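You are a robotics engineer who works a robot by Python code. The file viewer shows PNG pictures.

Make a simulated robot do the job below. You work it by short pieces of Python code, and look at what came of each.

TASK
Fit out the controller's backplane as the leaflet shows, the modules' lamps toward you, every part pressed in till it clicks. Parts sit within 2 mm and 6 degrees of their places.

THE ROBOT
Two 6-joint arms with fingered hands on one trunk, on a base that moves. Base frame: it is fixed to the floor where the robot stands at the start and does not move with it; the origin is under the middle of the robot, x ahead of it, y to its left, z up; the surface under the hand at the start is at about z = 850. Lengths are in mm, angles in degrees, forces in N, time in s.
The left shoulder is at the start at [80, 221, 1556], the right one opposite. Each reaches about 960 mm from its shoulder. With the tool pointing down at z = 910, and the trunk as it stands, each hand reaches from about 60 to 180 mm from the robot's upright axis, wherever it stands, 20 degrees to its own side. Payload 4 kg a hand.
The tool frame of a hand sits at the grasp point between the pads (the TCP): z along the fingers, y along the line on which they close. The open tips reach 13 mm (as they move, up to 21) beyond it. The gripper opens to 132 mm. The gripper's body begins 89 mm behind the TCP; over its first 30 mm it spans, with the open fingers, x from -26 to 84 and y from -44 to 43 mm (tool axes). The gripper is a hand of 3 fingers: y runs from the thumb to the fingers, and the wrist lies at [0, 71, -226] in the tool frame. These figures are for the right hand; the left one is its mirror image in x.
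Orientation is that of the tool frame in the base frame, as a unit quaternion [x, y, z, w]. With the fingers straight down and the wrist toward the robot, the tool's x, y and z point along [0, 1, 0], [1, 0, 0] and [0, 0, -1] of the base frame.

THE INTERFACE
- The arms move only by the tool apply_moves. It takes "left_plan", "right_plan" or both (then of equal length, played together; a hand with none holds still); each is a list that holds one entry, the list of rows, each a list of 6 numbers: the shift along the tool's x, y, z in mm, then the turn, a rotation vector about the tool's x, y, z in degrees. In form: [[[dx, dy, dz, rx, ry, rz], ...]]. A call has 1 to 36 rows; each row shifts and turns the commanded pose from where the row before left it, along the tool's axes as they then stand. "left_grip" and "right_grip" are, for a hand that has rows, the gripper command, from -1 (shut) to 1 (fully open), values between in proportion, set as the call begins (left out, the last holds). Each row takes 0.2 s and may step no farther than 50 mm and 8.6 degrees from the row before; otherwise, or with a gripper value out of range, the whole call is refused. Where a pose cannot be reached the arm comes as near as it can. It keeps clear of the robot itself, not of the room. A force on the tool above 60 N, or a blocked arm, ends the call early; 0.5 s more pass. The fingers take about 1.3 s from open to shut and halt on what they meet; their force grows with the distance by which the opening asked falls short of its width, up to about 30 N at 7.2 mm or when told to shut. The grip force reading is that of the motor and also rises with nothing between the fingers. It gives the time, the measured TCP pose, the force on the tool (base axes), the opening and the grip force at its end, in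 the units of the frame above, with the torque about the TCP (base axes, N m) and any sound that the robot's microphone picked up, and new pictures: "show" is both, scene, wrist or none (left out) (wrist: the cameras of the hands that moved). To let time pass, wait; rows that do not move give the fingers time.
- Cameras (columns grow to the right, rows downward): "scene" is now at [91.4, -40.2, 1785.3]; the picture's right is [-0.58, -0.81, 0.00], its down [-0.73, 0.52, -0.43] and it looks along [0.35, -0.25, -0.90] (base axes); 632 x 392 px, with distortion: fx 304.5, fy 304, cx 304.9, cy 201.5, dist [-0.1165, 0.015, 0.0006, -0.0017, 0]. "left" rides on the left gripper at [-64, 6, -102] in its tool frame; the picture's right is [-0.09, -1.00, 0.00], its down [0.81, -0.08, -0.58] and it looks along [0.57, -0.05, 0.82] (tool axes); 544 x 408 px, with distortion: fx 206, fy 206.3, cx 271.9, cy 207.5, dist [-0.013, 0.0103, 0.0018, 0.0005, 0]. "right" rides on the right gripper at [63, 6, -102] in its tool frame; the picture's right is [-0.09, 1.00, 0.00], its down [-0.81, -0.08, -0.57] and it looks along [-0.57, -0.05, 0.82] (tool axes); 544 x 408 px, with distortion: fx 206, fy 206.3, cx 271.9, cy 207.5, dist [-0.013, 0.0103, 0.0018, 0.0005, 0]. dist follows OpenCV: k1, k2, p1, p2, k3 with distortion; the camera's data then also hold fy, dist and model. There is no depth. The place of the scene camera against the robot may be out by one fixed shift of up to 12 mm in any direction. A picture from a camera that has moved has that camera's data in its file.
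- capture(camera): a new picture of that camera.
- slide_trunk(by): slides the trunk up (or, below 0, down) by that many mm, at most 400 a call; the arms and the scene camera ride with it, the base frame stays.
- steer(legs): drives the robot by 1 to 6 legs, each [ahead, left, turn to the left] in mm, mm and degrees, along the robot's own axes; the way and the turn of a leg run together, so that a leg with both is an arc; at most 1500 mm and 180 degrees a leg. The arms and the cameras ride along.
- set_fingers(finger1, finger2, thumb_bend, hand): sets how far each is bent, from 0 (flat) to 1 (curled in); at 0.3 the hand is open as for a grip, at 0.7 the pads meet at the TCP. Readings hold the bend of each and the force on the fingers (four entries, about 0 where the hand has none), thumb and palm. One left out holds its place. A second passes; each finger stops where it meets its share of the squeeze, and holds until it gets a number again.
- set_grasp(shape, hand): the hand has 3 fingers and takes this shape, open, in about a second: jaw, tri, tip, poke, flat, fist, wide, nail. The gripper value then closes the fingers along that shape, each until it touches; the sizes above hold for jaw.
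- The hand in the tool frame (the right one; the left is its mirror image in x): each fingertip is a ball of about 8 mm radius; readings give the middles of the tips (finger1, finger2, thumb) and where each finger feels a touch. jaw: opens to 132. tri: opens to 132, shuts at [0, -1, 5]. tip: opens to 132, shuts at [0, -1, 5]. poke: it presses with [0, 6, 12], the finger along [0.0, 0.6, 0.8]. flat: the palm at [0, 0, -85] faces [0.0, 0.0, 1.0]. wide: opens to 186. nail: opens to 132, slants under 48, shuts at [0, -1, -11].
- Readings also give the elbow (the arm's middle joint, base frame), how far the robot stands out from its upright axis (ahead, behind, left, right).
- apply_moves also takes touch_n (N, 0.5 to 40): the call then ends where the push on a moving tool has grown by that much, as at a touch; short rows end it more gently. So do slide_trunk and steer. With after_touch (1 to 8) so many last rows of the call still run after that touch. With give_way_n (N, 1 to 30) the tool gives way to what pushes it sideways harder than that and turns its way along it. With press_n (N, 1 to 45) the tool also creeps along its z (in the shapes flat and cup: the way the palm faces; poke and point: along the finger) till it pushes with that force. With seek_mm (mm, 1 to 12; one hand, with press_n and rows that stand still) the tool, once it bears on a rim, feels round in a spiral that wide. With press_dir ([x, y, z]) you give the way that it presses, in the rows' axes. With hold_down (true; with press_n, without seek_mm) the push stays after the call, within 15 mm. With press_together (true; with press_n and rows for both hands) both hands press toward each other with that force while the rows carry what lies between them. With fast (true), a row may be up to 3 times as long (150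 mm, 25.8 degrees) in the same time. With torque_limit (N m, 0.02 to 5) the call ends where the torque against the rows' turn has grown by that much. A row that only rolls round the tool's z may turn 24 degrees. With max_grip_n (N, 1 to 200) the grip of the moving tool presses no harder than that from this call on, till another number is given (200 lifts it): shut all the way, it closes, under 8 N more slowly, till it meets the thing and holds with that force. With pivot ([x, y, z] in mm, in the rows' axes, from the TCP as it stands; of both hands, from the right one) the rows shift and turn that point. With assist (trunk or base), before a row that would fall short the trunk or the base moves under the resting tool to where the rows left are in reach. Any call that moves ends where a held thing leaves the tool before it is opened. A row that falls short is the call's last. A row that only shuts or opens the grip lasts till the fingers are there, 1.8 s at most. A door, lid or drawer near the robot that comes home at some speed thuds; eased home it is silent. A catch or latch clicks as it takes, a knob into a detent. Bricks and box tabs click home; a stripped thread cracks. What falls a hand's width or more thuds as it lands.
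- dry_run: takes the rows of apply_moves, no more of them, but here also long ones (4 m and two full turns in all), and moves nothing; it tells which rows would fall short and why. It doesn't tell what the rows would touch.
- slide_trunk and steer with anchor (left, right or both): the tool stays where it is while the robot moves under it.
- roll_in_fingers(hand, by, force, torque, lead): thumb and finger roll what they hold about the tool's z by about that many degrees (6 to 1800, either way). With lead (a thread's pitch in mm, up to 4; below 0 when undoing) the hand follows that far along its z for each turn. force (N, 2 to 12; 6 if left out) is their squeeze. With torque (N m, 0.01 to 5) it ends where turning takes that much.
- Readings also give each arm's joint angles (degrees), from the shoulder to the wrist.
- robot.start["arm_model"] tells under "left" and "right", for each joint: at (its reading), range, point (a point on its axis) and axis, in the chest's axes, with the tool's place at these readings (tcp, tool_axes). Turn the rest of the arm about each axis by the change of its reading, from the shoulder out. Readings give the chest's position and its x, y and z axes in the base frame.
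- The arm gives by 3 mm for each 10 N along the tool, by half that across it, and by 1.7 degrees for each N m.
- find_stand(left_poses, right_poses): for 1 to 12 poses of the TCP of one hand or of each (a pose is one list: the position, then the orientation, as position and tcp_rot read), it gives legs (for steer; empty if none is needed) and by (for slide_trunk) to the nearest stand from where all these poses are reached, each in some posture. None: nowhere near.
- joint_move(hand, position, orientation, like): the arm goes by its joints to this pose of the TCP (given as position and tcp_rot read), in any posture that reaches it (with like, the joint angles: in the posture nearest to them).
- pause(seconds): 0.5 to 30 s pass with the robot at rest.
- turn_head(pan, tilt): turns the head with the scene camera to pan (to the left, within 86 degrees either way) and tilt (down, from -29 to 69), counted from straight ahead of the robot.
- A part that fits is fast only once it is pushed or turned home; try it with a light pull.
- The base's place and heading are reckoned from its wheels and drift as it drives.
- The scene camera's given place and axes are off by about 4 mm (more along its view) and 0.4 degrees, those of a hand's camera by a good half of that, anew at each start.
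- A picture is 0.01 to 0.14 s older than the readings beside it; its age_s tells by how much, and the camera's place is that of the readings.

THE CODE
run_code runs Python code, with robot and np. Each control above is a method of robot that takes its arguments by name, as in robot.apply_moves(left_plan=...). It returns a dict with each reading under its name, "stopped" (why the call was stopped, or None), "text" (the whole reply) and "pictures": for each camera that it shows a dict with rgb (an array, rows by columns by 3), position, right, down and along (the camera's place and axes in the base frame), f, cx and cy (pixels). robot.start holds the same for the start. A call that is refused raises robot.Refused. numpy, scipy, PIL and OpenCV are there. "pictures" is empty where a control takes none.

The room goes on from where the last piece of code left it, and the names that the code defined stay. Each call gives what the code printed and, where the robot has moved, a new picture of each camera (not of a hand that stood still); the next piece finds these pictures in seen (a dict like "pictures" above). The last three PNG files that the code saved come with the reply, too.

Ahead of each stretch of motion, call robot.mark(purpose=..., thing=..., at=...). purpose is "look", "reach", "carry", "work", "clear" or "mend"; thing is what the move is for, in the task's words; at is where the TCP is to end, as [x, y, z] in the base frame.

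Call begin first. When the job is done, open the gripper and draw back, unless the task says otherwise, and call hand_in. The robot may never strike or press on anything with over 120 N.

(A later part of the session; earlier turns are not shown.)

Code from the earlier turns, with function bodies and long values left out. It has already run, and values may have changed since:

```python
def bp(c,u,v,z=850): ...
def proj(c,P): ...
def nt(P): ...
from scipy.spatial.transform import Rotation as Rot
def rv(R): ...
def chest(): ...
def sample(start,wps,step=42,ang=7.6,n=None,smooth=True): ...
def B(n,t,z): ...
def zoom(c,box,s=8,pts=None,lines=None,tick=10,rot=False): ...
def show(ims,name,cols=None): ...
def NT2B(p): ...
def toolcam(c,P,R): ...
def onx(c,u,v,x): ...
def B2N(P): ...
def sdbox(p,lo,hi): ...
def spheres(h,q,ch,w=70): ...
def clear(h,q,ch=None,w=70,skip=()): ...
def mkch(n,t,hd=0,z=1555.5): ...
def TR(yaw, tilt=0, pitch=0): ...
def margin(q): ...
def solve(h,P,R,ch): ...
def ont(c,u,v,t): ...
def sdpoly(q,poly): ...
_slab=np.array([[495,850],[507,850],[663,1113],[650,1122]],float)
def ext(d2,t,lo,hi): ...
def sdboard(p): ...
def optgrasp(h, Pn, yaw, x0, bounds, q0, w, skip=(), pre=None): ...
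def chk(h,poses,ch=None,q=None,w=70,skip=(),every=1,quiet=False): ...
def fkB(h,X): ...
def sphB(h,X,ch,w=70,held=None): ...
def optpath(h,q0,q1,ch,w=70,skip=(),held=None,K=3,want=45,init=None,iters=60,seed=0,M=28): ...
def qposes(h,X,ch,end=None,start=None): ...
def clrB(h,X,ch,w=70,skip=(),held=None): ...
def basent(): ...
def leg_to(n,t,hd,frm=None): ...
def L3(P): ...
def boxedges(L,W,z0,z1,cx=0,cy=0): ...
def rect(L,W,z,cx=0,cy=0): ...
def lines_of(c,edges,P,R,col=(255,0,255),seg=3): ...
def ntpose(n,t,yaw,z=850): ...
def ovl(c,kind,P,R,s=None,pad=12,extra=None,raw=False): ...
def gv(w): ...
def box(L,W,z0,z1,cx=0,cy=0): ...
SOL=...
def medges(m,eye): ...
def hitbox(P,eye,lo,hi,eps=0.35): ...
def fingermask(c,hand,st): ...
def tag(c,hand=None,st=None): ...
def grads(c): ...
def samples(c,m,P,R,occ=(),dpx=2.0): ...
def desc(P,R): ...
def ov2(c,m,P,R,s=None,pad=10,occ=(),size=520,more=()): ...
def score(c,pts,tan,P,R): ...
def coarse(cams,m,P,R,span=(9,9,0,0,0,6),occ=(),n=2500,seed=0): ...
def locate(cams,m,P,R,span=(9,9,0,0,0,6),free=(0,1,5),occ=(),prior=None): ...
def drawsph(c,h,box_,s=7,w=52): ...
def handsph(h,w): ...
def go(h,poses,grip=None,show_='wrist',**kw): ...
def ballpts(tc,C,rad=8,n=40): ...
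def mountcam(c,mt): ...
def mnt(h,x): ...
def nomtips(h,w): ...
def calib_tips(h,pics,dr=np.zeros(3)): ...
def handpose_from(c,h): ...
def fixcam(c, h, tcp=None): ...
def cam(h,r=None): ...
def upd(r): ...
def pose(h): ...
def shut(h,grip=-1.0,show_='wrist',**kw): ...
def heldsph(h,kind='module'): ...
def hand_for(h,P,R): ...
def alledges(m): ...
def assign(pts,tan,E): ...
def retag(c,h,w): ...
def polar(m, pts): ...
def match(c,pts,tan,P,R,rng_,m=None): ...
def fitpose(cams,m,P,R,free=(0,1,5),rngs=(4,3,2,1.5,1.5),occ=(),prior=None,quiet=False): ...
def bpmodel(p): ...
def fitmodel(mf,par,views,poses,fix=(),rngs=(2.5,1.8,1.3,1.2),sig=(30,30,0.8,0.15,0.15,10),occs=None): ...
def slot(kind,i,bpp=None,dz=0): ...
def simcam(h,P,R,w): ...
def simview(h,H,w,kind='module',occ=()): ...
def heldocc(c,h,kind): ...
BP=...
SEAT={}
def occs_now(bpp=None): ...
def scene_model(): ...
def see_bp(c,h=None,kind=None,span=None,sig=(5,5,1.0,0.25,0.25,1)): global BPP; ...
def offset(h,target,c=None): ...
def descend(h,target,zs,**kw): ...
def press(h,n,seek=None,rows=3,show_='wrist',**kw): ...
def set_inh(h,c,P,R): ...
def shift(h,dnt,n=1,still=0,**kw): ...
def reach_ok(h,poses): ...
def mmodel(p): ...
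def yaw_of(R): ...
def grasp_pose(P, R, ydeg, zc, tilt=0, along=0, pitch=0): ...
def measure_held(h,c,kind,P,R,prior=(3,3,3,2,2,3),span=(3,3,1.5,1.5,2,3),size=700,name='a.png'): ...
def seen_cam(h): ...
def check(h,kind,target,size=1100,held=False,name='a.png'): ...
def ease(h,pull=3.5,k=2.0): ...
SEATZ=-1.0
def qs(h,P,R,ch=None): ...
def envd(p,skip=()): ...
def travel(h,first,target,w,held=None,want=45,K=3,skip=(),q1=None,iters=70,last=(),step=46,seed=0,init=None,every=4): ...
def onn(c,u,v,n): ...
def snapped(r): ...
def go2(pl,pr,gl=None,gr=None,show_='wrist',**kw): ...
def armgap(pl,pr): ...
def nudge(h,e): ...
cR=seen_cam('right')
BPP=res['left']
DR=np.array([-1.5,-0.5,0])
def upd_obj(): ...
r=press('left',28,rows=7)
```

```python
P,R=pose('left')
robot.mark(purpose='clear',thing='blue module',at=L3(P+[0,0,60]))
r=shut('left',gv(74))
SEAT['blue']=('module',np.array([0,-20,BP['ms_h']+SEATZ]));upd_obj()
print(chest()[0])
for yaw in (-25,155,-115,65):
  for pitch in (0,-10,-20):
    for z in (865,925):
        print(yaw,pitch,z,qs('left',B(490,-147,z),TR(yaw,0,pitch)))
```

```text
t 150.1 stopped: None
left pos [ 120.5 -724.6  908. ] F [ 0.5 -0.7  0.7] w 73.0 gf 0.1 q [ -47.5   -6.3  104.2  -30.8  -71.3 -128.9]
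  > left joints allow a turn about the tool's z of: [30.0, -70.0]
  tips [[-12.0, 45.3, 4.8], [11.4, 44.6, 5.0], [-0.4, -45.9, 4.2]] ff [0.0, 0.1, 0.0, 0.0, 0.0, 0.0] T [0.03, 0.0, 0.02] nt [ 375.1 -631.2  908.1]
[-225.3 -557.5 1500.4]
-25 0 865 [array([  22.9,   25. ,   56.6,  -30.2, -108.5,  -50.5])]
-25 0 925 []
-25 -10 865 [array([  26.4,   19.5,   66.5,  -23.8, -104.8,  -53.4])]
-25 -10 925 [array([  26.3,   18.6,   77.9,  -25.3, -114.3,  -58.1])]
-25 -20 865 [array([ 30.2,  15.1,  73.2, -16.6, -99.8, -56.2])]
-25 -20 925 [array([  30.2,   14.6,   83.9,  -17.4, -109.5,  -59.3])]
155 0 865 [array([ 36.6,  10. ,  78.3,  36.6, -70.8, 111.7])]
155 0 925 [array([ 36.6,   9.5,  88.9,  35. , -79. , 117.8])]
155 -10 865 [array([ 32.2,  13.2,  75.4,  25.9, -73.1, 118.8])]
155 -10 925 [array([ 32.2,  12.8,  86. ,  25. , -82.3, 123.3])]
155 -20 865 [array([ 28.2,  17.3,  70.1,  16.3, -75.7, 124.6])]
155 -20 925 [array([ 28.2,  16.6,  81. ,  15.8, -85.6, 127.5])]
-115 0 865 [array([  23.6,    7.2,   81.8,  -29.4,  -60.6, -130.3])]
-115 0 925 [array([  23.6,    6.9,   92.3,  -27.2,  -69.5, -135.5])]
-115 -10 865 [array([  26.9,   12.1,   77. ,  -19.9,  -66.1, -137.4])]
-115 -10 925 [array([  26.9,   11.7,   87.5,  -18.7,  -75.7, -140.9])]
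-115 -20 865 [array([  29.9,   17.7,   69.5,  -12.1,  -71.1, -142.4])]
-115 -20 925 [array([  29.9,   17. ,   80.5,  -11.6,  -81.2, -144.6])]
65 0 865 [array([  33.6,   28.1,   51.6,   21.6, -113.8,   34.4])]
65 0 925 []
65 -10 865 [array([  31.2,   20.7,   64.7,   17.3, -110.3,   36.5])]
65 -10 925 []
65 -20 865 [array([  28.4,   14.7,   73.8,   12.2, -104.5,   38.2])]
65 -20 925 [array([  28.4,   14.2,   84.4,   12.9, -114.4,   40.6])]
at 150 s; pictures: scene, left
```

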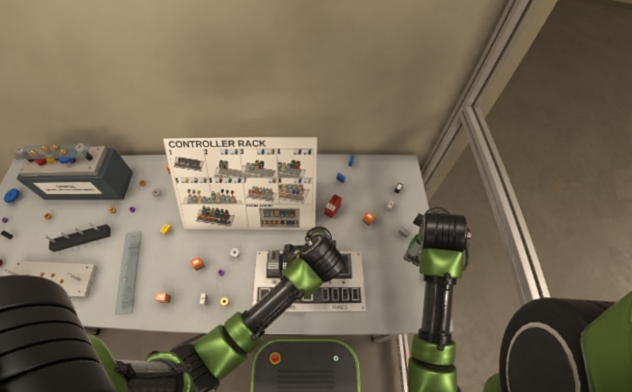

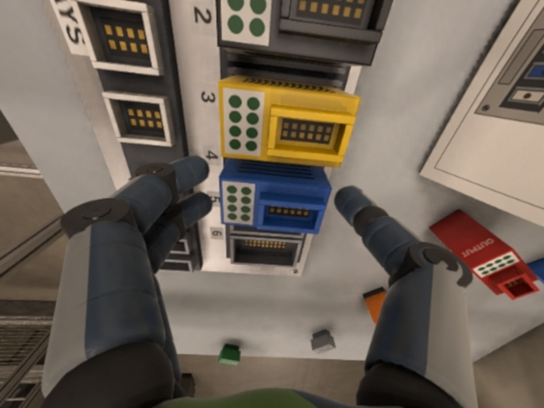

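```python
am=robot.start['arm_model']['left'];print([(j['range']) for j in am['joints']] if 'joints' in am else am)
P,R=pose('left')
pl=sample(pose('left'),[(P+[0,0,45],R),(B(380,-560,985),TR(-168)),(B(420,-270,975),TR(-90))],step=44,ang=8.2)
chk('left',pl,w=74,skip=('blue',),every=2)
T=hand_for('right',*slot('m',5,dz=76));print(qs('right',*T))
n=len(pl);pr=[pose('right')]*(n-9)+sample(pose('right'),[(B(377,-760,994),TR(168)),T],n=9)
chk('right',pr,w=56,every=2);print(armgap(pl,pr))
```

```text
{'at': [0.0, 39.11, 0.0, 36.88, 0.0, -115.92, 0.0], 'range': [[-107.0, 107.0], [-66.0, 124.0], [0.0, 0.0], [2.0, 147.0], [-164.0, 164.0], [-115.0, 115.0], [-172.0, 172.0]], 'point': [[74.2, 221.7, 103.9], [74.6, 221.6, 0.3], [145.8, 221.6, -86.8], [341.5, 221.5, -265.8], [438.7, 221.5, -328.8], [664.5, 221.4, -384.4], [619.8, 221.4, -438.2]], 'axis': [[-0.0035, 0.0005, 1.0], [0.0, -1.0, 0.0005], [0.0, 0.0, 0.0], [0.0, -1.0, 0.0005], [-0.9711, 0.0001, 0.2388], [0.0, -1.0, 0.0005], [0.6392, 0.0003, 0.769]], 'slides': [False, False, False, False, False, False, False], 'tcp': [594.9, 221.3, -610.3], 'tool_axes': [[0.0, 1.0, -0.0005], [1.0, 0.0, 0.0047], [0.0047, -0.0005, -1.0]]}
0 [ 375.1 -631.2  950.2] [ -47.    -5.1  109.9  -29.5  -77.2 -133.1] e0.0 23 finger-yellow
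2 [ 379.8 -561.9  985. ] [ -38.8   -9.1  119.8  -30.   -83.8 -133.3] e0.0 47 finger-yellow
4 [ 387.  -491.6  984.9] [ -29.2  -11.9  122.4  -32.5  -86.5 -128.3] e0.0 46 finger-grey
6 [ 394.3 -425.4  984.4] [ -18.7  -12.6  122.8  -34.5  -89.  -124.2] e0.0 53 finger-grey
8 [ 402.1 -365.2  982.9] [  -8.5  -11.   121.2  -36.4  -92.  -120. ] e0.0 91 finger-grey
10 [ 410.6 -312.7  979.9] [   0.1   -7.6  117.5  -38.5  -95.8 -114.5] e0.0 84 finger-rel2
12 [ 420. -270.  975.] [   6.6   -3.1  112.1  -40.5 -100.6 -107.2] e0.0 79 finger-rel2
worst (23.0, 'finger-yellow', 0) max e 0.0 min margin 9
[array([ -31.8,  -13.4,  123.4,  -19.8,  -76.1, -148.9])]
0 [ 379.6 -889.8 1000.8] [   7.1  -17.6  129.8  -15.2  -75.1 -157.7] e0.0 84 cam-fence
2 [ 379.6 -889.8 1000.8] [   7.1  -17.6  129.8  -15.2  -75.1 -157.7] e0.0 84 cam-fence
4 [ 378.9 -865.4 1000.3] [   2.5  -18.4  130.3  -15.9  -75.2 -156.6] e0.0 106 cam-fence
6 [ 377.7 -816.7  998. ] [  -7.   -19.   130.4  -17.5  -75.3 -154.1] e0.0 110 finger-bpl
8 [ 377.1 -768.1  994.6] [ -16.3  -18.3  129.3  -18.9  -75.7 -151.9] e0.0 104 finger-bpl
10 [ 376.9 -719.6  989.7] [ -24.6  -16.3  126.9  -19.7  -76.2 -150. ] e0.0 76 finger-blue
12 [ 377.3 -671.4  982.5] [ -31.8  -13.4  123.4  -19.8  -76.1 -148.9] e0.0 47 finger-blue
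worst (46.9, 'finger-blue', 12) max e 0.0 min margin 8
[112, 126, 158, 183, 187, 192, 197, 204, 211, 218, 225, 224, 219]
at 150 s; pictures: none, as the robot has not moved
```

```python
robot.mark(purpose='carry',thing='green module',at=L3(hand_for('right',*slot('m',5))[0]))
r=go2(pl,pr)
def check(h,kind,target,size=1100,held=False,name='a.png',span=None):
    c=cam(h,r)
    o=heldocc(c,h,kind);P,R=o[1],o[2]
    if held: P,R=coarse([c],kind,P,R,span or (2.5,1.5,1,1,1.5,1.5),occ=occs_now(),n=1000)
    P,R=fitpose([c],kind,P,R,free=range(6),rngs=(2,1.5,1.2,1.2),prior=(1,1,1,1,1,1),occ=occs_now())
    if held: set_inh(h,c,P,R)
    m,oc=see_bp(c,h,kind);T=target();d=offset(h,T,c);o=heldocc(c,h,kind)
    print('  seen part - seat:',np.round(T[1].T@(P-T[0]),2).tolist(),np.round(np.degrees(rv(T[1].T@R)),2).tolist())
    if name:
        pts,tan=samples(c,SOL[kind],o[1],o[2],occs_now(),1.5);W=pts@o[2].T+o[1]
        more=[(p,q,(0,255,0)) for p,q in zip(proj(c,W-0.2*tan@o[2].T),proj(c,W+0.2*tan@o[2].T))]
        pts,tan=samples(c,m,*BPP,oc,1.5);W2=pts@BPP[1].T+BPP[0]
        more+=[(p,q,(255,0,255)) for p,q in zip(proj(c,W2-0.2*tan@BPP[1].T),proj(c,W2+0.2*tan@BPP[1].T))]
        u=proj(c,W).mean(0);show([zoom(c,(u[0]-110,u[1]-95,u[0]+110,u[1]+65),size//220,lines=more,tick=20)],name)
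    return c
cL1=cam('left',r)
c=check('right','module',lambda:slot('m',5),held=True)
```

```text
t 154.0 stopped: None
left pos [ 295.  -403.6  975.6] F [-0.1 -0.6 -0.5] w 73.0 gf 0.0 q [   6.8   -3.6  113.1  -40.5 -100.8 -107.7]
right pos [ 107.3 -760.3  981.6] F [-0.8  0.3 -1.5] w 50.1 gf 30.1 q [ -32.8  -14.2  124.2  -20.6  -75.9 -147.9]
  > left joints allow a turn about the tool's z of: [60.0, -20.0]
  > right joints allow a turn about the tool's z of: [60.0, -20.0]
   left nt [ 421.5 -268.6  976.1] err [1.5 1.4 1.1]
   right nt [ 376.6 -669.6  981.7] err [-0.7  1.8 -0.8]
fit d [0.2, -0.08, 0.33, 0.26, -0.22, 0.88] sd [0.21, 0.15, 0.19, 0.16, 0.26, 0.24] n 417 med|res| 0.11
  inh [-1.1 -0.3 40.8]
fit d [-0.01, 0.06, -0.34, 0.08, -0.21, -0.03] sd [0.08, 0.05, 0.12, 0.07, 0.1, 0.03] n 1622 med|res| 0.13
  bp nt [376.62, -610.93, 850.16] yaw -0.3 tilt(n,t) [-0.2, -0.1]
  part - seat: d [0.54, 2.87, 75.73] rot [0.11, 0.51, 0.02]
  seen part - seat: [0.54, 2.87, 75.73] [0.11, 0.51, 0.02]
at 154 s; pictures: scene, right, left, a.png
```

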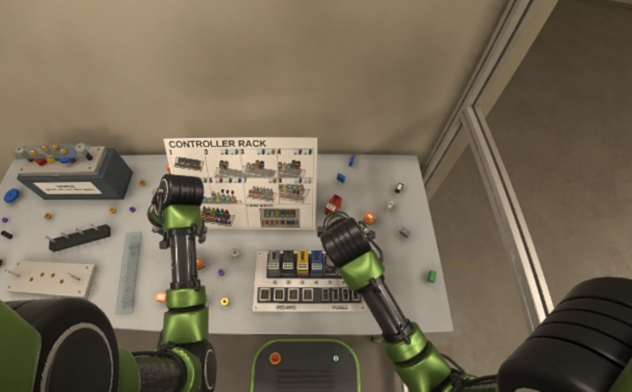

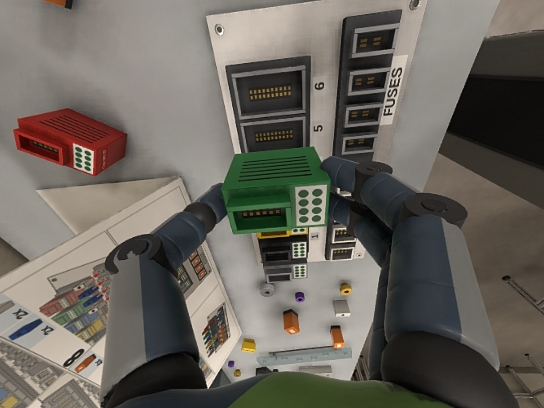

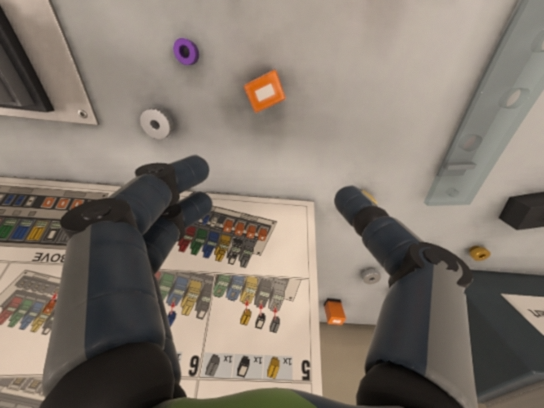

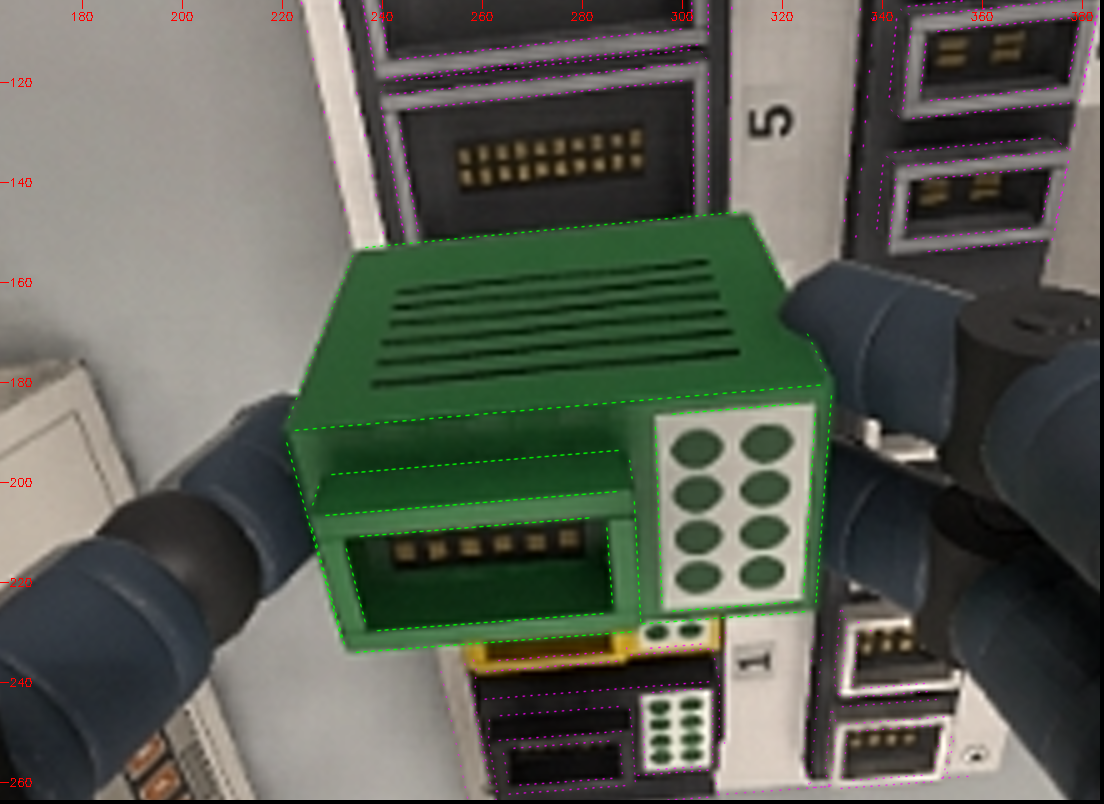

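```python
r=descend('right',slot('m',5),[62,46,30,15.5])
c=check('right','module',lambda:slot('m',5))
```

```text
t 155.2 stopped: None
right pos [ 106.8 -762.8  920. ] F [ 1.  -0.4  0. ] w 50.1 gf 29.5 q [ -32.4  -16.   115.3  -22.   -65.6 -144. ]
  > right joints allow a turn about the tool's z of: [80.0, -20.0]
  nt [ 377.4 -671.7  921.1] err [ 1.5  0.7 -0.4] rot err [0.1, 0.17, -0.05]
fit d [0.15, 0.3, 0.05, 0.32, -0.12, -0.03] sd [0.25, 0.15, 0.19, 0.15, 0.3, 0.25] n 419 med|res| 0.10
fit d [0.18, -0.01, 0.4, 0.15, -0.29, -0.08] sd [0.06, 0.04, 0.07, 0.05, 0.07, 0.03] n 2174 med|res| 0.17
  bp nt [377.36, -609.62, 850.9] yaw -0.4 tilt(n,t) [-0.3, -0.2]
  part - seat: d [0.81, -0.53, 14.44] rot [0.02, 0.25, 0.06]
  seen part - seat: [0.96, -0.23, 14.49] [0.35, 0.13, 0.03]
at 155 s; pictures: scene, right, a.png
```

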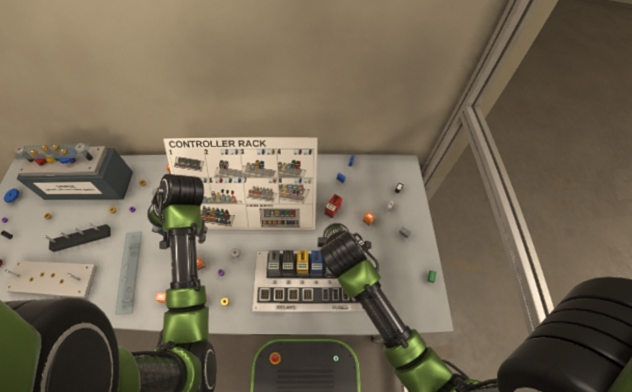

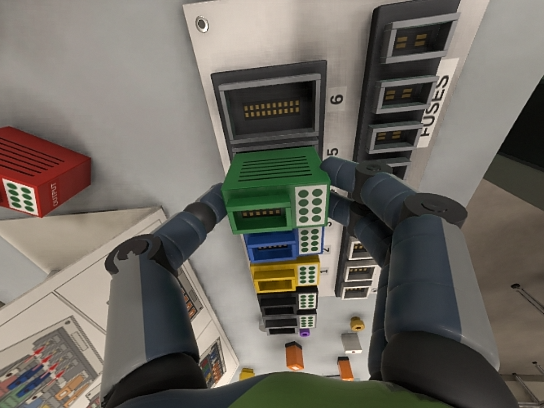

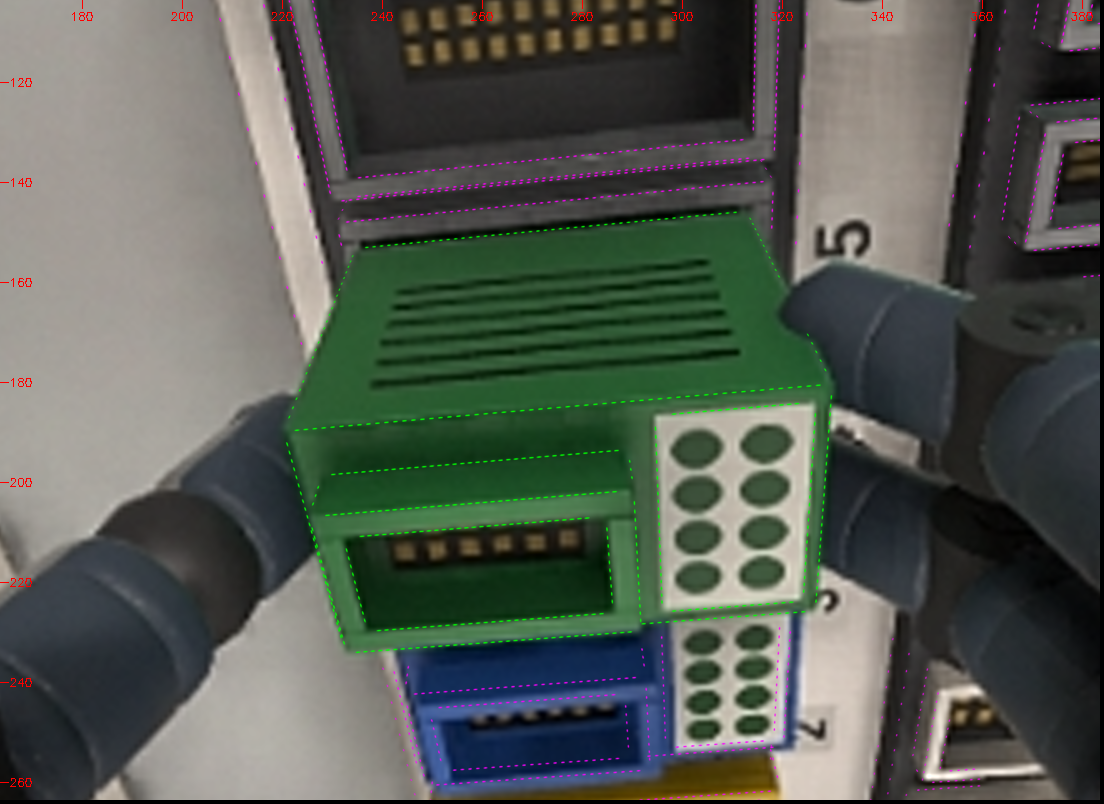

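```python
r=descend('right',slot('m',5),[14.3,14,13,11,9,7,5,3,1],touch_n=8)
c=check('right','module',lambda:slot('m',5))
```

```text
t 158.0 stopped: stopped in row 9 (right hand): the force on the tool changed by as much as was asked; the commanded pose now lies on the row's line, as far along as the tool got
right pos [ 105.8 -762.5  909.4] F [-0.3  1.9 -0.7] w 50.2 gf 30.2 q [ -32.4  -16.3  114.   -22.2  -63.8 -143.3]
  > right joints allow a turn about the tool's z of: [80.0, -20.0]
  > stopped in row 9 (right hand): the force on the tool changed by as much as was asked; the commanded pose now lies on the row's line, as far along as the tool got
  nt [ 375.8 -671.8  911.1] err [-0.6 -0.8  3.5] rot err [0.3, 0.02, 0.07]
fit d [0.22, -1.29, 0.56, -0.58, 0.09, -0.05] sd [0.31, 0.18, 0.22, 0.18, 0.38, 0.29] n 420 med|res| 0.19
fit d [0.07, 0.1, -0.1, 0.22, -0.31, -0.11] sd [0.05, 0.04, 0.06, 0.04, 0.06, 0.02] n 2268 med|res| 0.16
  bp nt [376.73, -609.92, 850.4] yaw -0.4 tilt(n,t) [-0.3, -0.2]
  part - seat: d [0.04, -0.23, 5.06] rot [0.23, 0.05, 0.09]
  seen part - seat: [0.26, -1.51, 5.62] [-0.35, 0.14, 0.04]
at 158 s; pictures: scene, right, a.png
```

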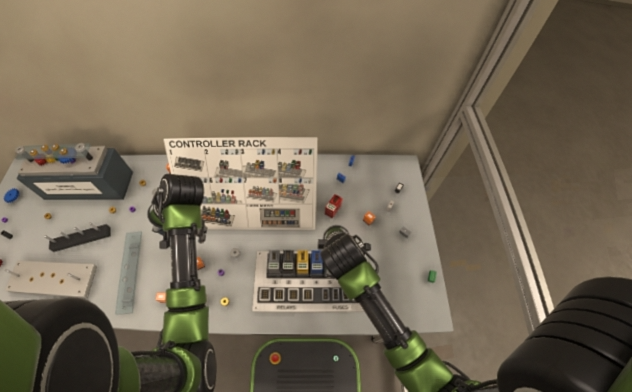

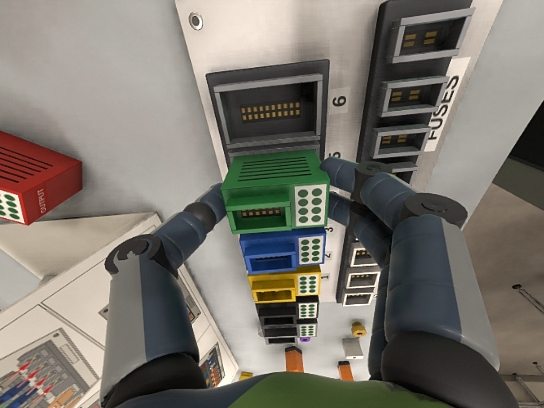

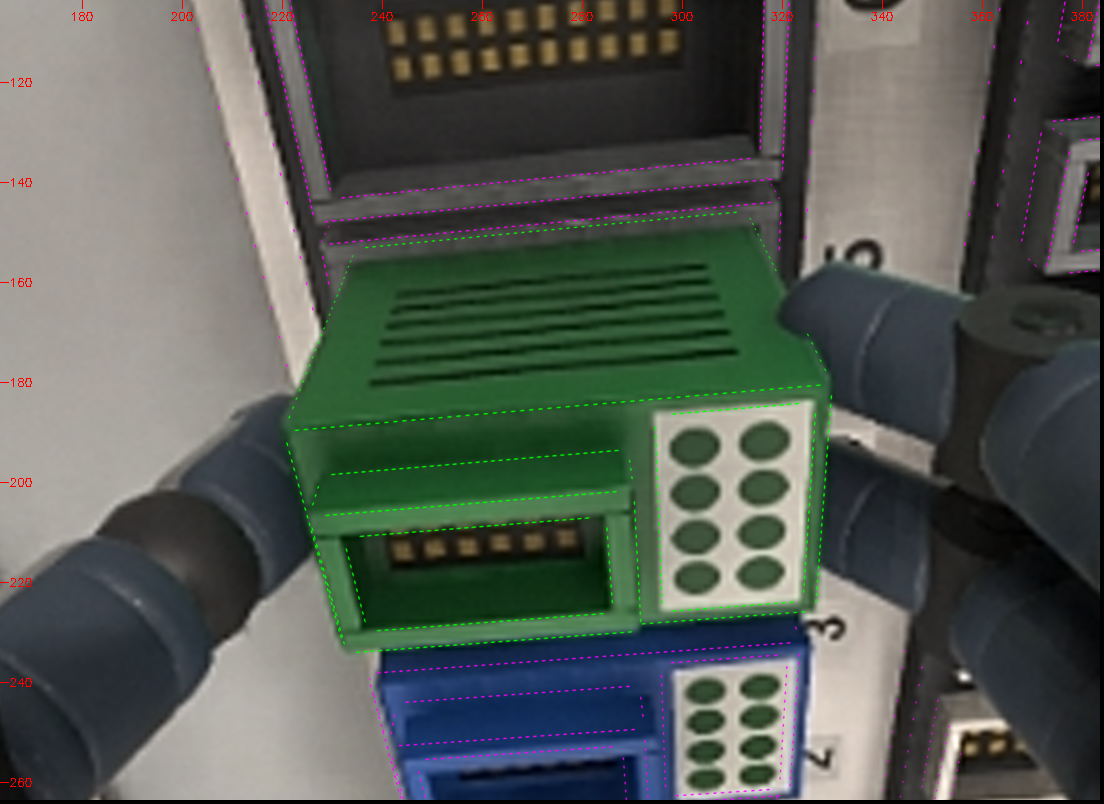

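```python
robot.mark(purpose='work',thing='green module',at=L3(hand_for('right',*slot('m',5,dz=-1))[0]))
r=press('right',28,rows=7);print(snapped(r))
c=check('right','module',lambda:slot('m',5))
if snapped(r): r2=ease('right',3.5,1.95)
```

```text
t 159.7 stopped: None
right pos [ 106.9 -763.4  903.8] F [ 0.5  0.6 25.9] w 50.7 gf 30.1 q [ -32.6  -15.9  112.2  -22.8  -62.7 -142.7]
  > right joints allow a turn about the tool's z of: [80.0, -20.0]
  > heard: snap
  moved [ 1.  -0.1 -6.6] T [0.09, 0.22, -0.02] [('left_mean force', [-0.11, -0.03, 0.06]), ('right_mean force', [-0.6, 1.63, 15.52])]
True
fit d [-0.64, 0.12, 1.74, 0.13, -0.18, -0.08] sd [0.27, 0.16, 0.2, 0.16, 0.33, 0.26] n 418 med|res| 0.12
fit d [0.21, -0.04, 0.71, 0.15, -0.28, -0.06] sd [0.05, 0.03, 0.06, 0.04, 0.06, 0.02] n 2288 med|res| 0.17
  bp nt [376.68, -611.16, 851.21] yaw -0.4 tilt(n,t) [-0.3, -0.1]
  part - seat: d [1.14, 0.54, -2.4] rot [-0.13, -0.17, 0.16]
  seen part - seat: [0.49, 0.66, -0.67] [-0.01, -0.35, 0.08]
t 160.4 stopped: None
right pos [ 107.4 -762.7  905.7] F [ 3.3  2.2 -4.4] w 50.7 gf 29.9 q [ -32.6  -16.1  112.9  -22.6  -63.4 -143. ]
  > right joints allow a turn about the tool's z of: [80.0, -20.0]
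  nt [ 377.1 -671.6  905.7] err [  0.3   0.4 -13.9] rot err [-0.05, 0.46, -0.0]
at 160 s; pictures: scene, right, a.png
```

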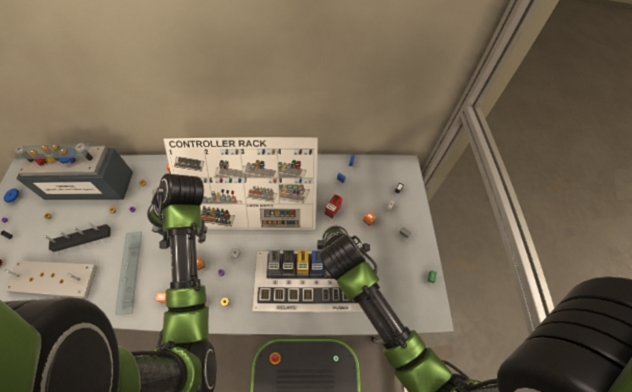

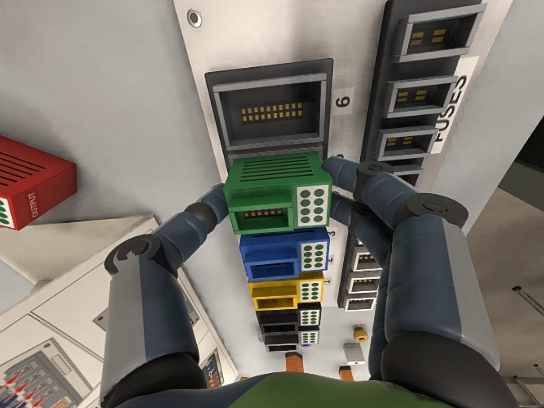

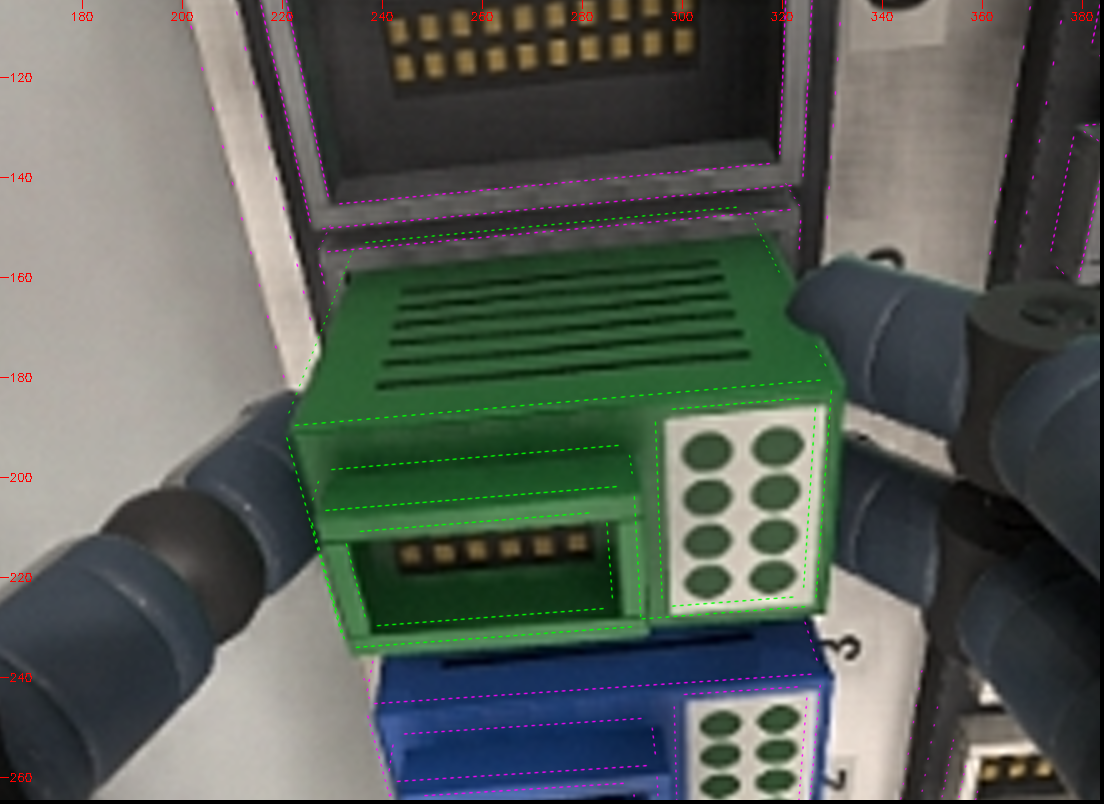

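```python
P,R=pose('right')
robot.mark(purpose='clear',thing='green module',at=L3(P+[0,0,50]))
r=shut('right',gv(74))
SEAT['green']=('module',np.array([0,-60,BP['ms_h']+SEATZ]));upd_obj()
Pm,Rm=locate([cR],'module',*ntpose(570,-688,-33.3))
show([ov2(cR,'module',Pm,Rm)],'a.png')
G=grasp_pose(Pm,Rm,180,36.5);print(nt(G[0]),qs('right',*G))
P,R=pose('right')
pre=(G[0]+[0,0,58],G[1])
pr=sample(pose('right'),[(P+[0,0,45],R),(B(470,-680,965),TR(165)),pre],step=44,ang=8.2)
chk('right',pr,w=74,skip=('green',))
pr2=sample(pre,[G]);chk('right',pr2,q=qs('right',*pre)[0],w=74,skip=('red',))
```

```text
t 162.0 stopped: None
right pos [ 106.6 -763.2  905.6] F [0.5 0.7 0.5] w 72.7 gf 0.1 q [ -32.6  -16.1  112.9  -22.5  -63.4 -143.1]
  > right joints allow a turn about the tool's z of: [80.0, -20.0]
  tips [[12.1, 43.5, 5.4], [-12.4, 43.6, 5.6], [0.0, -45.7, 3.8]] ff [0.0, 0.1, 0.1, 0.1, 0.0, 0.0] T [0.0, 0.0, -0.03] nt [ 375.7 -672.4  906.2]
fit d [-0.04, -0.29, 0.3] sd [0.32, 0.57, 1.31] n 157 med|res| 0.25
   nt [570.2, -688.85, 850.0] yaw -35.8 tilt(n,t) [0.0, 0.0]
[ 570.2 -688.8  891. ] [array([ -21.6,   15. ,   76.1,  -34.8,  -70.5, -117. ])]
0 [ 375.7 -672.4  949.6] [ -32.3  -15.2  119.4  -21.1  -70.5 -146.4] e0.0 21 finger-blue
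1 [ 408.3 -675.   961. ] [ -30.1  -10.   116.8  -23.5  -74.5 -143.1] e0.0 24 finger-blue
2 [ 451.3 -678.5  964.5] [ -26.9   -3.8  111.3  -24.5  -75.9 -141.7] e0.0 28 finger-blue
3 [ 493.8 -682.   964.3] [ -24.7    2.6  104.2  -27.2  -77.3 -137. ] e0.0 43 finger-red
4 [ 533.5 -685.5  959.4] [ -23.     8.8   95.7  -30.3  -78.3 -130.4] e0.0 36 finger-red
5 [ 570.2 -688.8  949. ] [ -21.6   14.9   85.8  -33.3  -78.6 -122.7] e0.0 10 finger-board
worst (9.7, 'finger-board', 5) max e 0.0 min margin 20
0 [ 570.2 -688.8  920. ] [ -21.6   14.8   81.2  -34.   -74.6 -120. ] e0.0 5 finger-board
1 [ 570.2 -688.8  891. ] [ -21.6   15.    76.1  -34.8  -70.5 -117. ] e0.0 1 finger-board
worst (0.7, 'finger-board', 1) max e 0.0 min margin 35
at 162 s; pictures: scene, right, a.png
```

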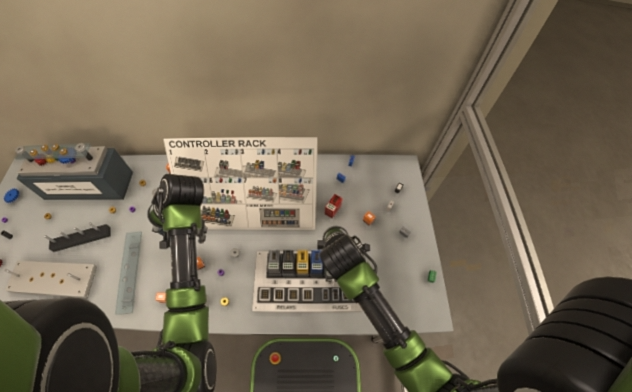

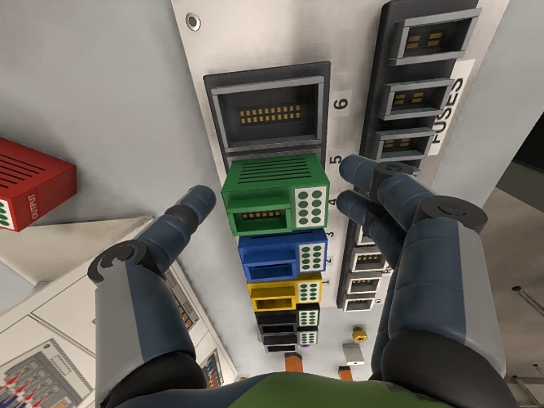

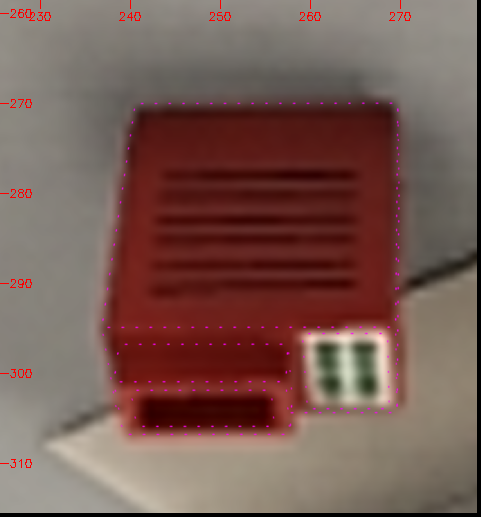

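```python
c=cam('right',r)
E=[B(500,-635,852),B(655,-635,1118),B(690,-635,851),B(500,-400,852)]
ls=[(proj(c,E[0]+(E[k]-E[0])*s)[0],proj(c,E[0]+(E[k]-E[0])*(s+0.02))[0],(255,0,255)) for k in (1,2,3) for s in np.arange(0,0.7,0.04)]
show([zoom(c,(0,150,260,408),4,lines=ls,tick=20)],'a.png')
for tilt in (0,6,10,14):
    G=grasp_pose(Pm,Rm,180,36.5,tilt);q=qs('right',*G)[0];print(tilt,q,clear('right',q,w=74,skip=('red',)),clear('right',q,w=68,skip=('red',)))
```

```text
0 [ -21.6   15.    76.1  -34.8  -70.5 -117. ] (0.7138733561083654, 'finger-board') (1.621479704858828, 'finger-board')
6 [ -20.    11.7   80.4  -31.8  -66.3 -116. ] (2.7389638879996028, 'finger-board') (3.9204480892891524, 'finger-board')
10 [ -18.8    9.6   82.7  -29.8  -63.2 -115.4] (4.151790208816919, 'finger-board') (5.3332742764363275, 'finger-board')
14 [ -17.6    7.6   84.7  -27.7  -59.8 -114.7] (5.597149291948902, 'finger-board') (6.776696057479171, 'finger-board')
at 162 s; pictures: a.png
```

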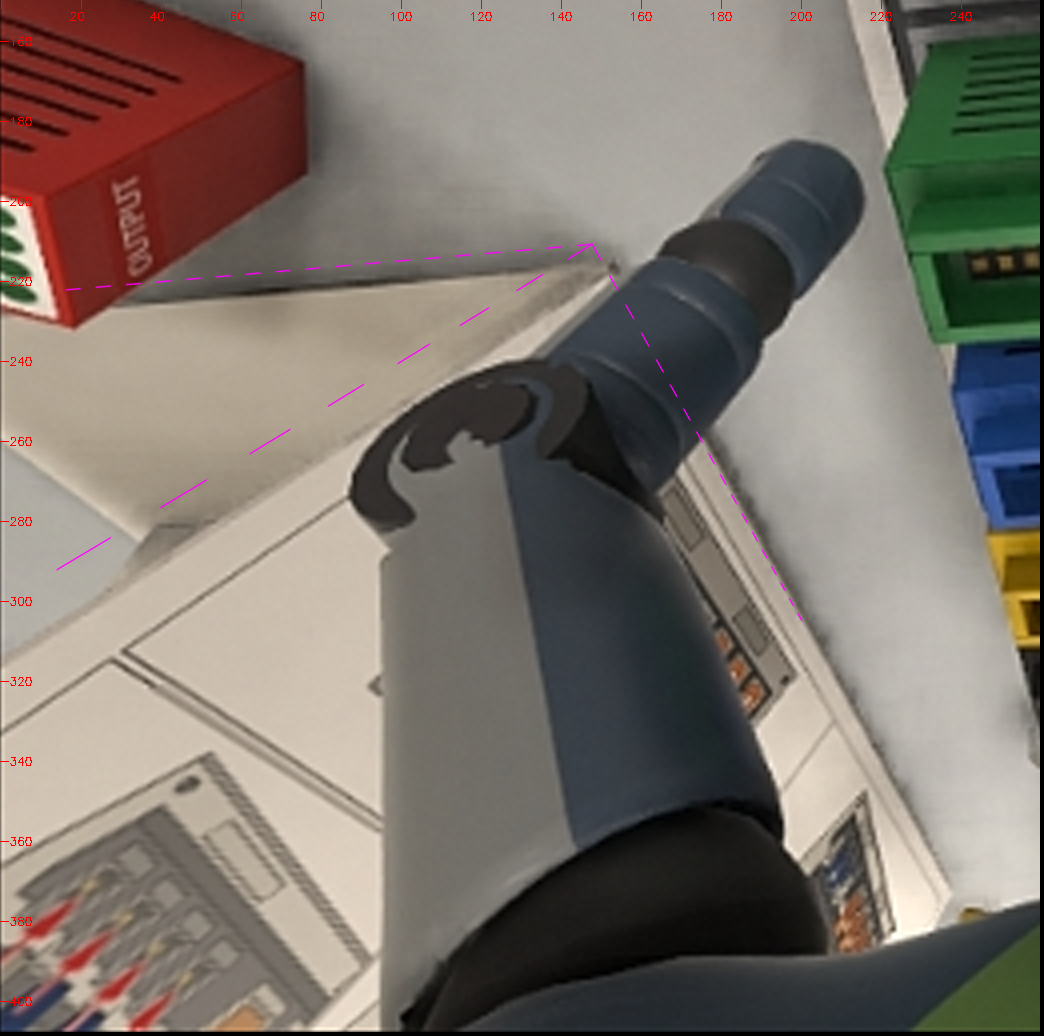

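```python
print(nt(bp(c,154,216.5,853)),nt(bp(c,30,226,853)),nt(bp(cR,303.5,277.5,853)),nt(bp(cR,231,307,853)))
print(handsph('right',74))
G=grasp_pose(Pm,Rm,180,36.5,8)
S=handsph('right',74);W=np.array([nt(G[0]+G[1]@s[:3]) for s in S]);print(np.c_[W,S[:,3],sdboard(W-DR)-S[:,3]]);print(_slab)
ls=[(proj(cR,E[0]+(E[k]-E[0])*s)[0],proj(cR,E[0]+(E[k]-E[0])*(s+0.02))[0],(255,0,255)) for k in (1,2,3) for s in np.arange(0,0.7,0.04)]
show([zoom(cR,(220,255,350,385),7,lines=ls,tick=10)],'a.png')
```

```text
[ 496.2 -628.2  853. ] [ 621.3 -630.   853. ] [ 496.4 -630.3  853. ] [ 684.8 -633.7  853. ]
[[   0.    16.  -112.    32. ]
 [   0.   -16.  -112.    32. ]
 [   0.     0.  -140.    36. ]
 [  72.     6.  -114.    20. ]
 [  68.     8.  -137.    14. ]
 [  42.     4.  -120.    16. ]
 [  12.    45.     5.     8.5]
 [  12.    50.2   -7.     9.5]
 [  12.    55.5  -19.    10.5]
 [  12.    55.2  -36.    11. ]
 [  12.    55.   -52.    13. ]
 [  12.    42.5  -75.    14. ]
 [ -12.    45.     5.     8.5]
 [ -12.    50.2   -7.     9.5]
 [ -12.    55.5  -19.    10.5]
 [ -12.    55.2  -36.    11. ]
 [ -12.    55.   -52.    13. ]
 [ -12.    42.5  -75.    14. ]
 [   0.   -45.     4.     9. ]
 [   0.   -50.2   -7.    10. ]
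 [   0.   -55.5  -19.    11. ]
 [   0.   -55.2  -36.    12. ]
 [   0.   -55.   -52.    14. ]
 [   0.   -42.5  -75.    15. ]]
[[ 547.7 -692.7 1001.9   32.    31.7]
 [ 573.7 -711.4 1001.9   32.    44.1]
 [ 558.4 -705.2 1029.6   36.    40.9]
 [ 514.  -756.6  993.8   20.   112.3]
 [ 512.9 -754.8 1017.2   14.   122.3]
 [ 532.5 -734.3 1003.9   16.    91.5]
 [ 526.8 -672.1  884.3    8.5   28.2]
 [ 521.6 -670.4  896.2    9.5   25.4]
 [ 516.3 -668.7  908.1   10.5   23.9]
 [ 515.1 -670.8  924.9   11.    28.8]
 [ 514.  -672.7  940.8   13.    33.1]
 [ 522.3 -682.6  963.6   14.    42.5]
 [ 540.7 -652.9  887.7    8.5   12.1]
 [ 535.4 -651.2  899.6    9.5    6.2]
 [ 530.2 -649.4  911.4   10.5    3.4]
 [ 529.  -651.5  928.3   11.     6.8]
 [ 527.9 -653.4  944.1   13.    11.5]
 [ 536.2 -663.4  966.9   14.    20.8]
 [ 606.7 -715.2  887.     9.    80. ]
 [ 610.  -719.5  897.9   10.    87.4]
 [ 613.3 -723.9  909.8   11.    96.1]
 [ 611.7 -725.7  926.6   12.    92.3]
 [ 610.2 -727.4  942.5   14.    87.4]
 [ 598.2 -722.7  965.2   15.    74.6]]
[[ 495.  850.]
 [ 507.  850.]
 [ 663. 1113.]
 [ 650. 1122.]]
at 162 s; pictures: a.png
```

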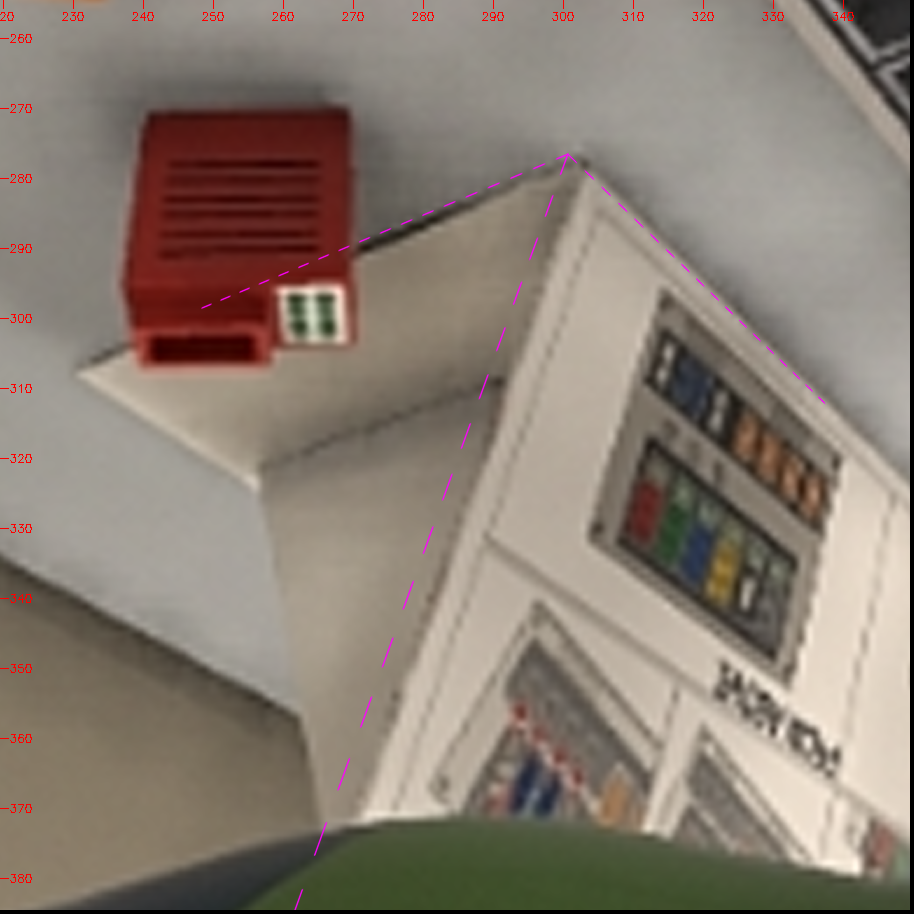

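```python
Pm,Rm=ntpose(570,-688.5,-34)
G=grasp_pose(Pm,Rm,180,36.5,8)
P,R=pose('right');pre=(G[0]+NT2B(np.array([0,-4,56.])),G[1])
pr=sample(pose('right'),[(P+[0,0,45],R),(B(470,-686,963),TR(165,4)),pre],step=44,ang=8.2)
chk('right',pr,w=72,skip=('green',),quiet=True)
robot.mark(purpose='reach',thing='red module',at=L3(G[0]))
r=go('right',pr)
c=cam('right',r);Pm,Rm=locate([c],'module',Pm,Rm,span=(5,5,0,0,0,4))
show([ov2(c,'module',Pm,Rm,size=700)],'a.png')
```

```text
worst (14.7, 'finger-board', 5) max e 0.0 min margin 20
t 163.8 stopped: None
right pos [ 279.9 -853.3  948.4] F [ 0.2 -0.2 -0.2] w 73.1 gf 0.1 q [ -18.8    9.6   92.8  -27.9  -71.8 -122.9]
  > right joints allow a turn about the tool's z of: [70.0, -40.0]
  nt [ 571.1 -693.   948.5] err [1.5 0.1 1.5] rot err [0.24, -0.45, 0.06]
fit d [0.14, -0.27, 1.14] sd [0.09, 0.09, 0.35] n 317 med|res| 0.16
   nt [568.69, -688.09, 850.0] yaw -33.6 tilt(n,t) [0.0, 0.0]
at 164 s; pictures: scene, right, a.png
```

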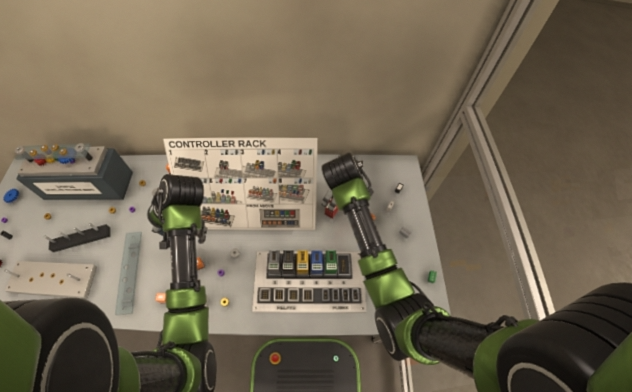

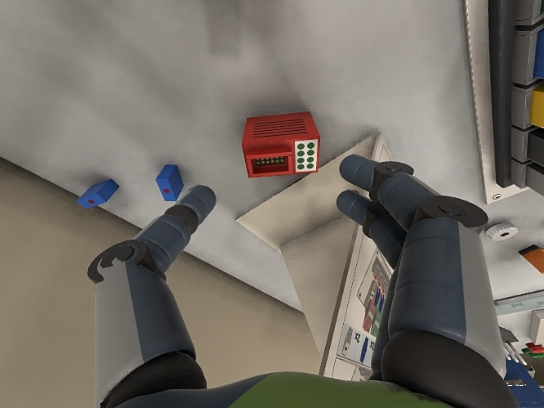

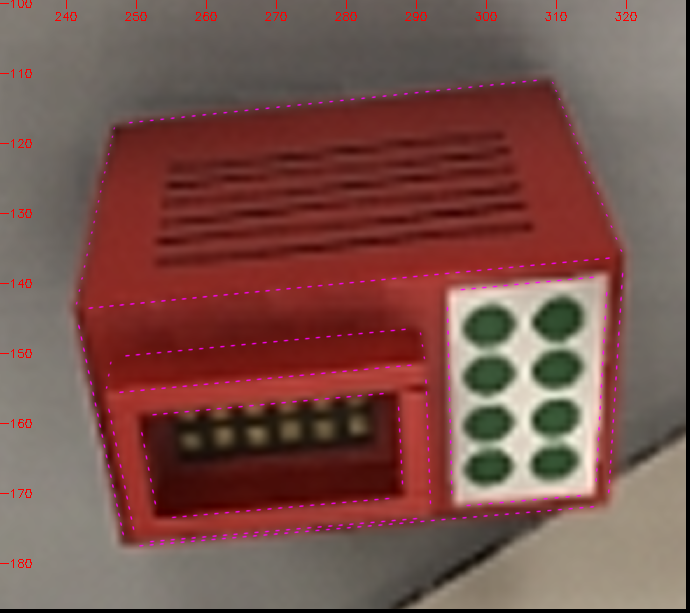

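```python
KEEP={'fuses':c}
G=grasp_pose(Pm,Rm,180,36.5,8)
P,R=pose('right')
def lin(a,b,fr): 
    from scipy.spatial.transform import Slerp
    S=Slerp([0,1],Rot.from_matrix([a[1],b[1]]));return [(a[0]+(b[0]-a[0])*f,S(f).as_matrix()) for f in fr]
ps=[(G[0]+[0,0,z],G[1]) for z in (40,22,8,0)]
r=go('right',ps)
c=cam('right',r);Pm,Rm=locate([c],'module',Pm,Rm,span=(3,3,0,0,0,2))
G=grasp_pose(Pm,Rm,180,36.5,8);e=pose('right')[1].T@(G[0]-pose('right')[0]);print(e)
```

```text
t 165.1 stopped: None
right pos [ 277.4 -846.7  892.9] F [-0.4  0.1 -0.2] w 73.1 gf 0.0 q [ -19.6    9.4   83.6  -30.3  -64.6 -117.6]
  > right joints allow a turn about the tool's z of: [100.0, -40.0]
  nt [ 566.9 -688.4  893.3] err [-1.5  0.2  2.3] rot err [-0.42, -0.05, -0.34]
fit d [0.6, -0.03, 0.6] sd [0.09, 0.08, 0.28] n 395 med|res| 0.21
   nt [569.99, -687.01, 850.0] yaw -33.2 tilt(n,t) [0.0, 0.0]
[-1.9 -1.8  2.6]
at 165 s; pictures: scene, right
```

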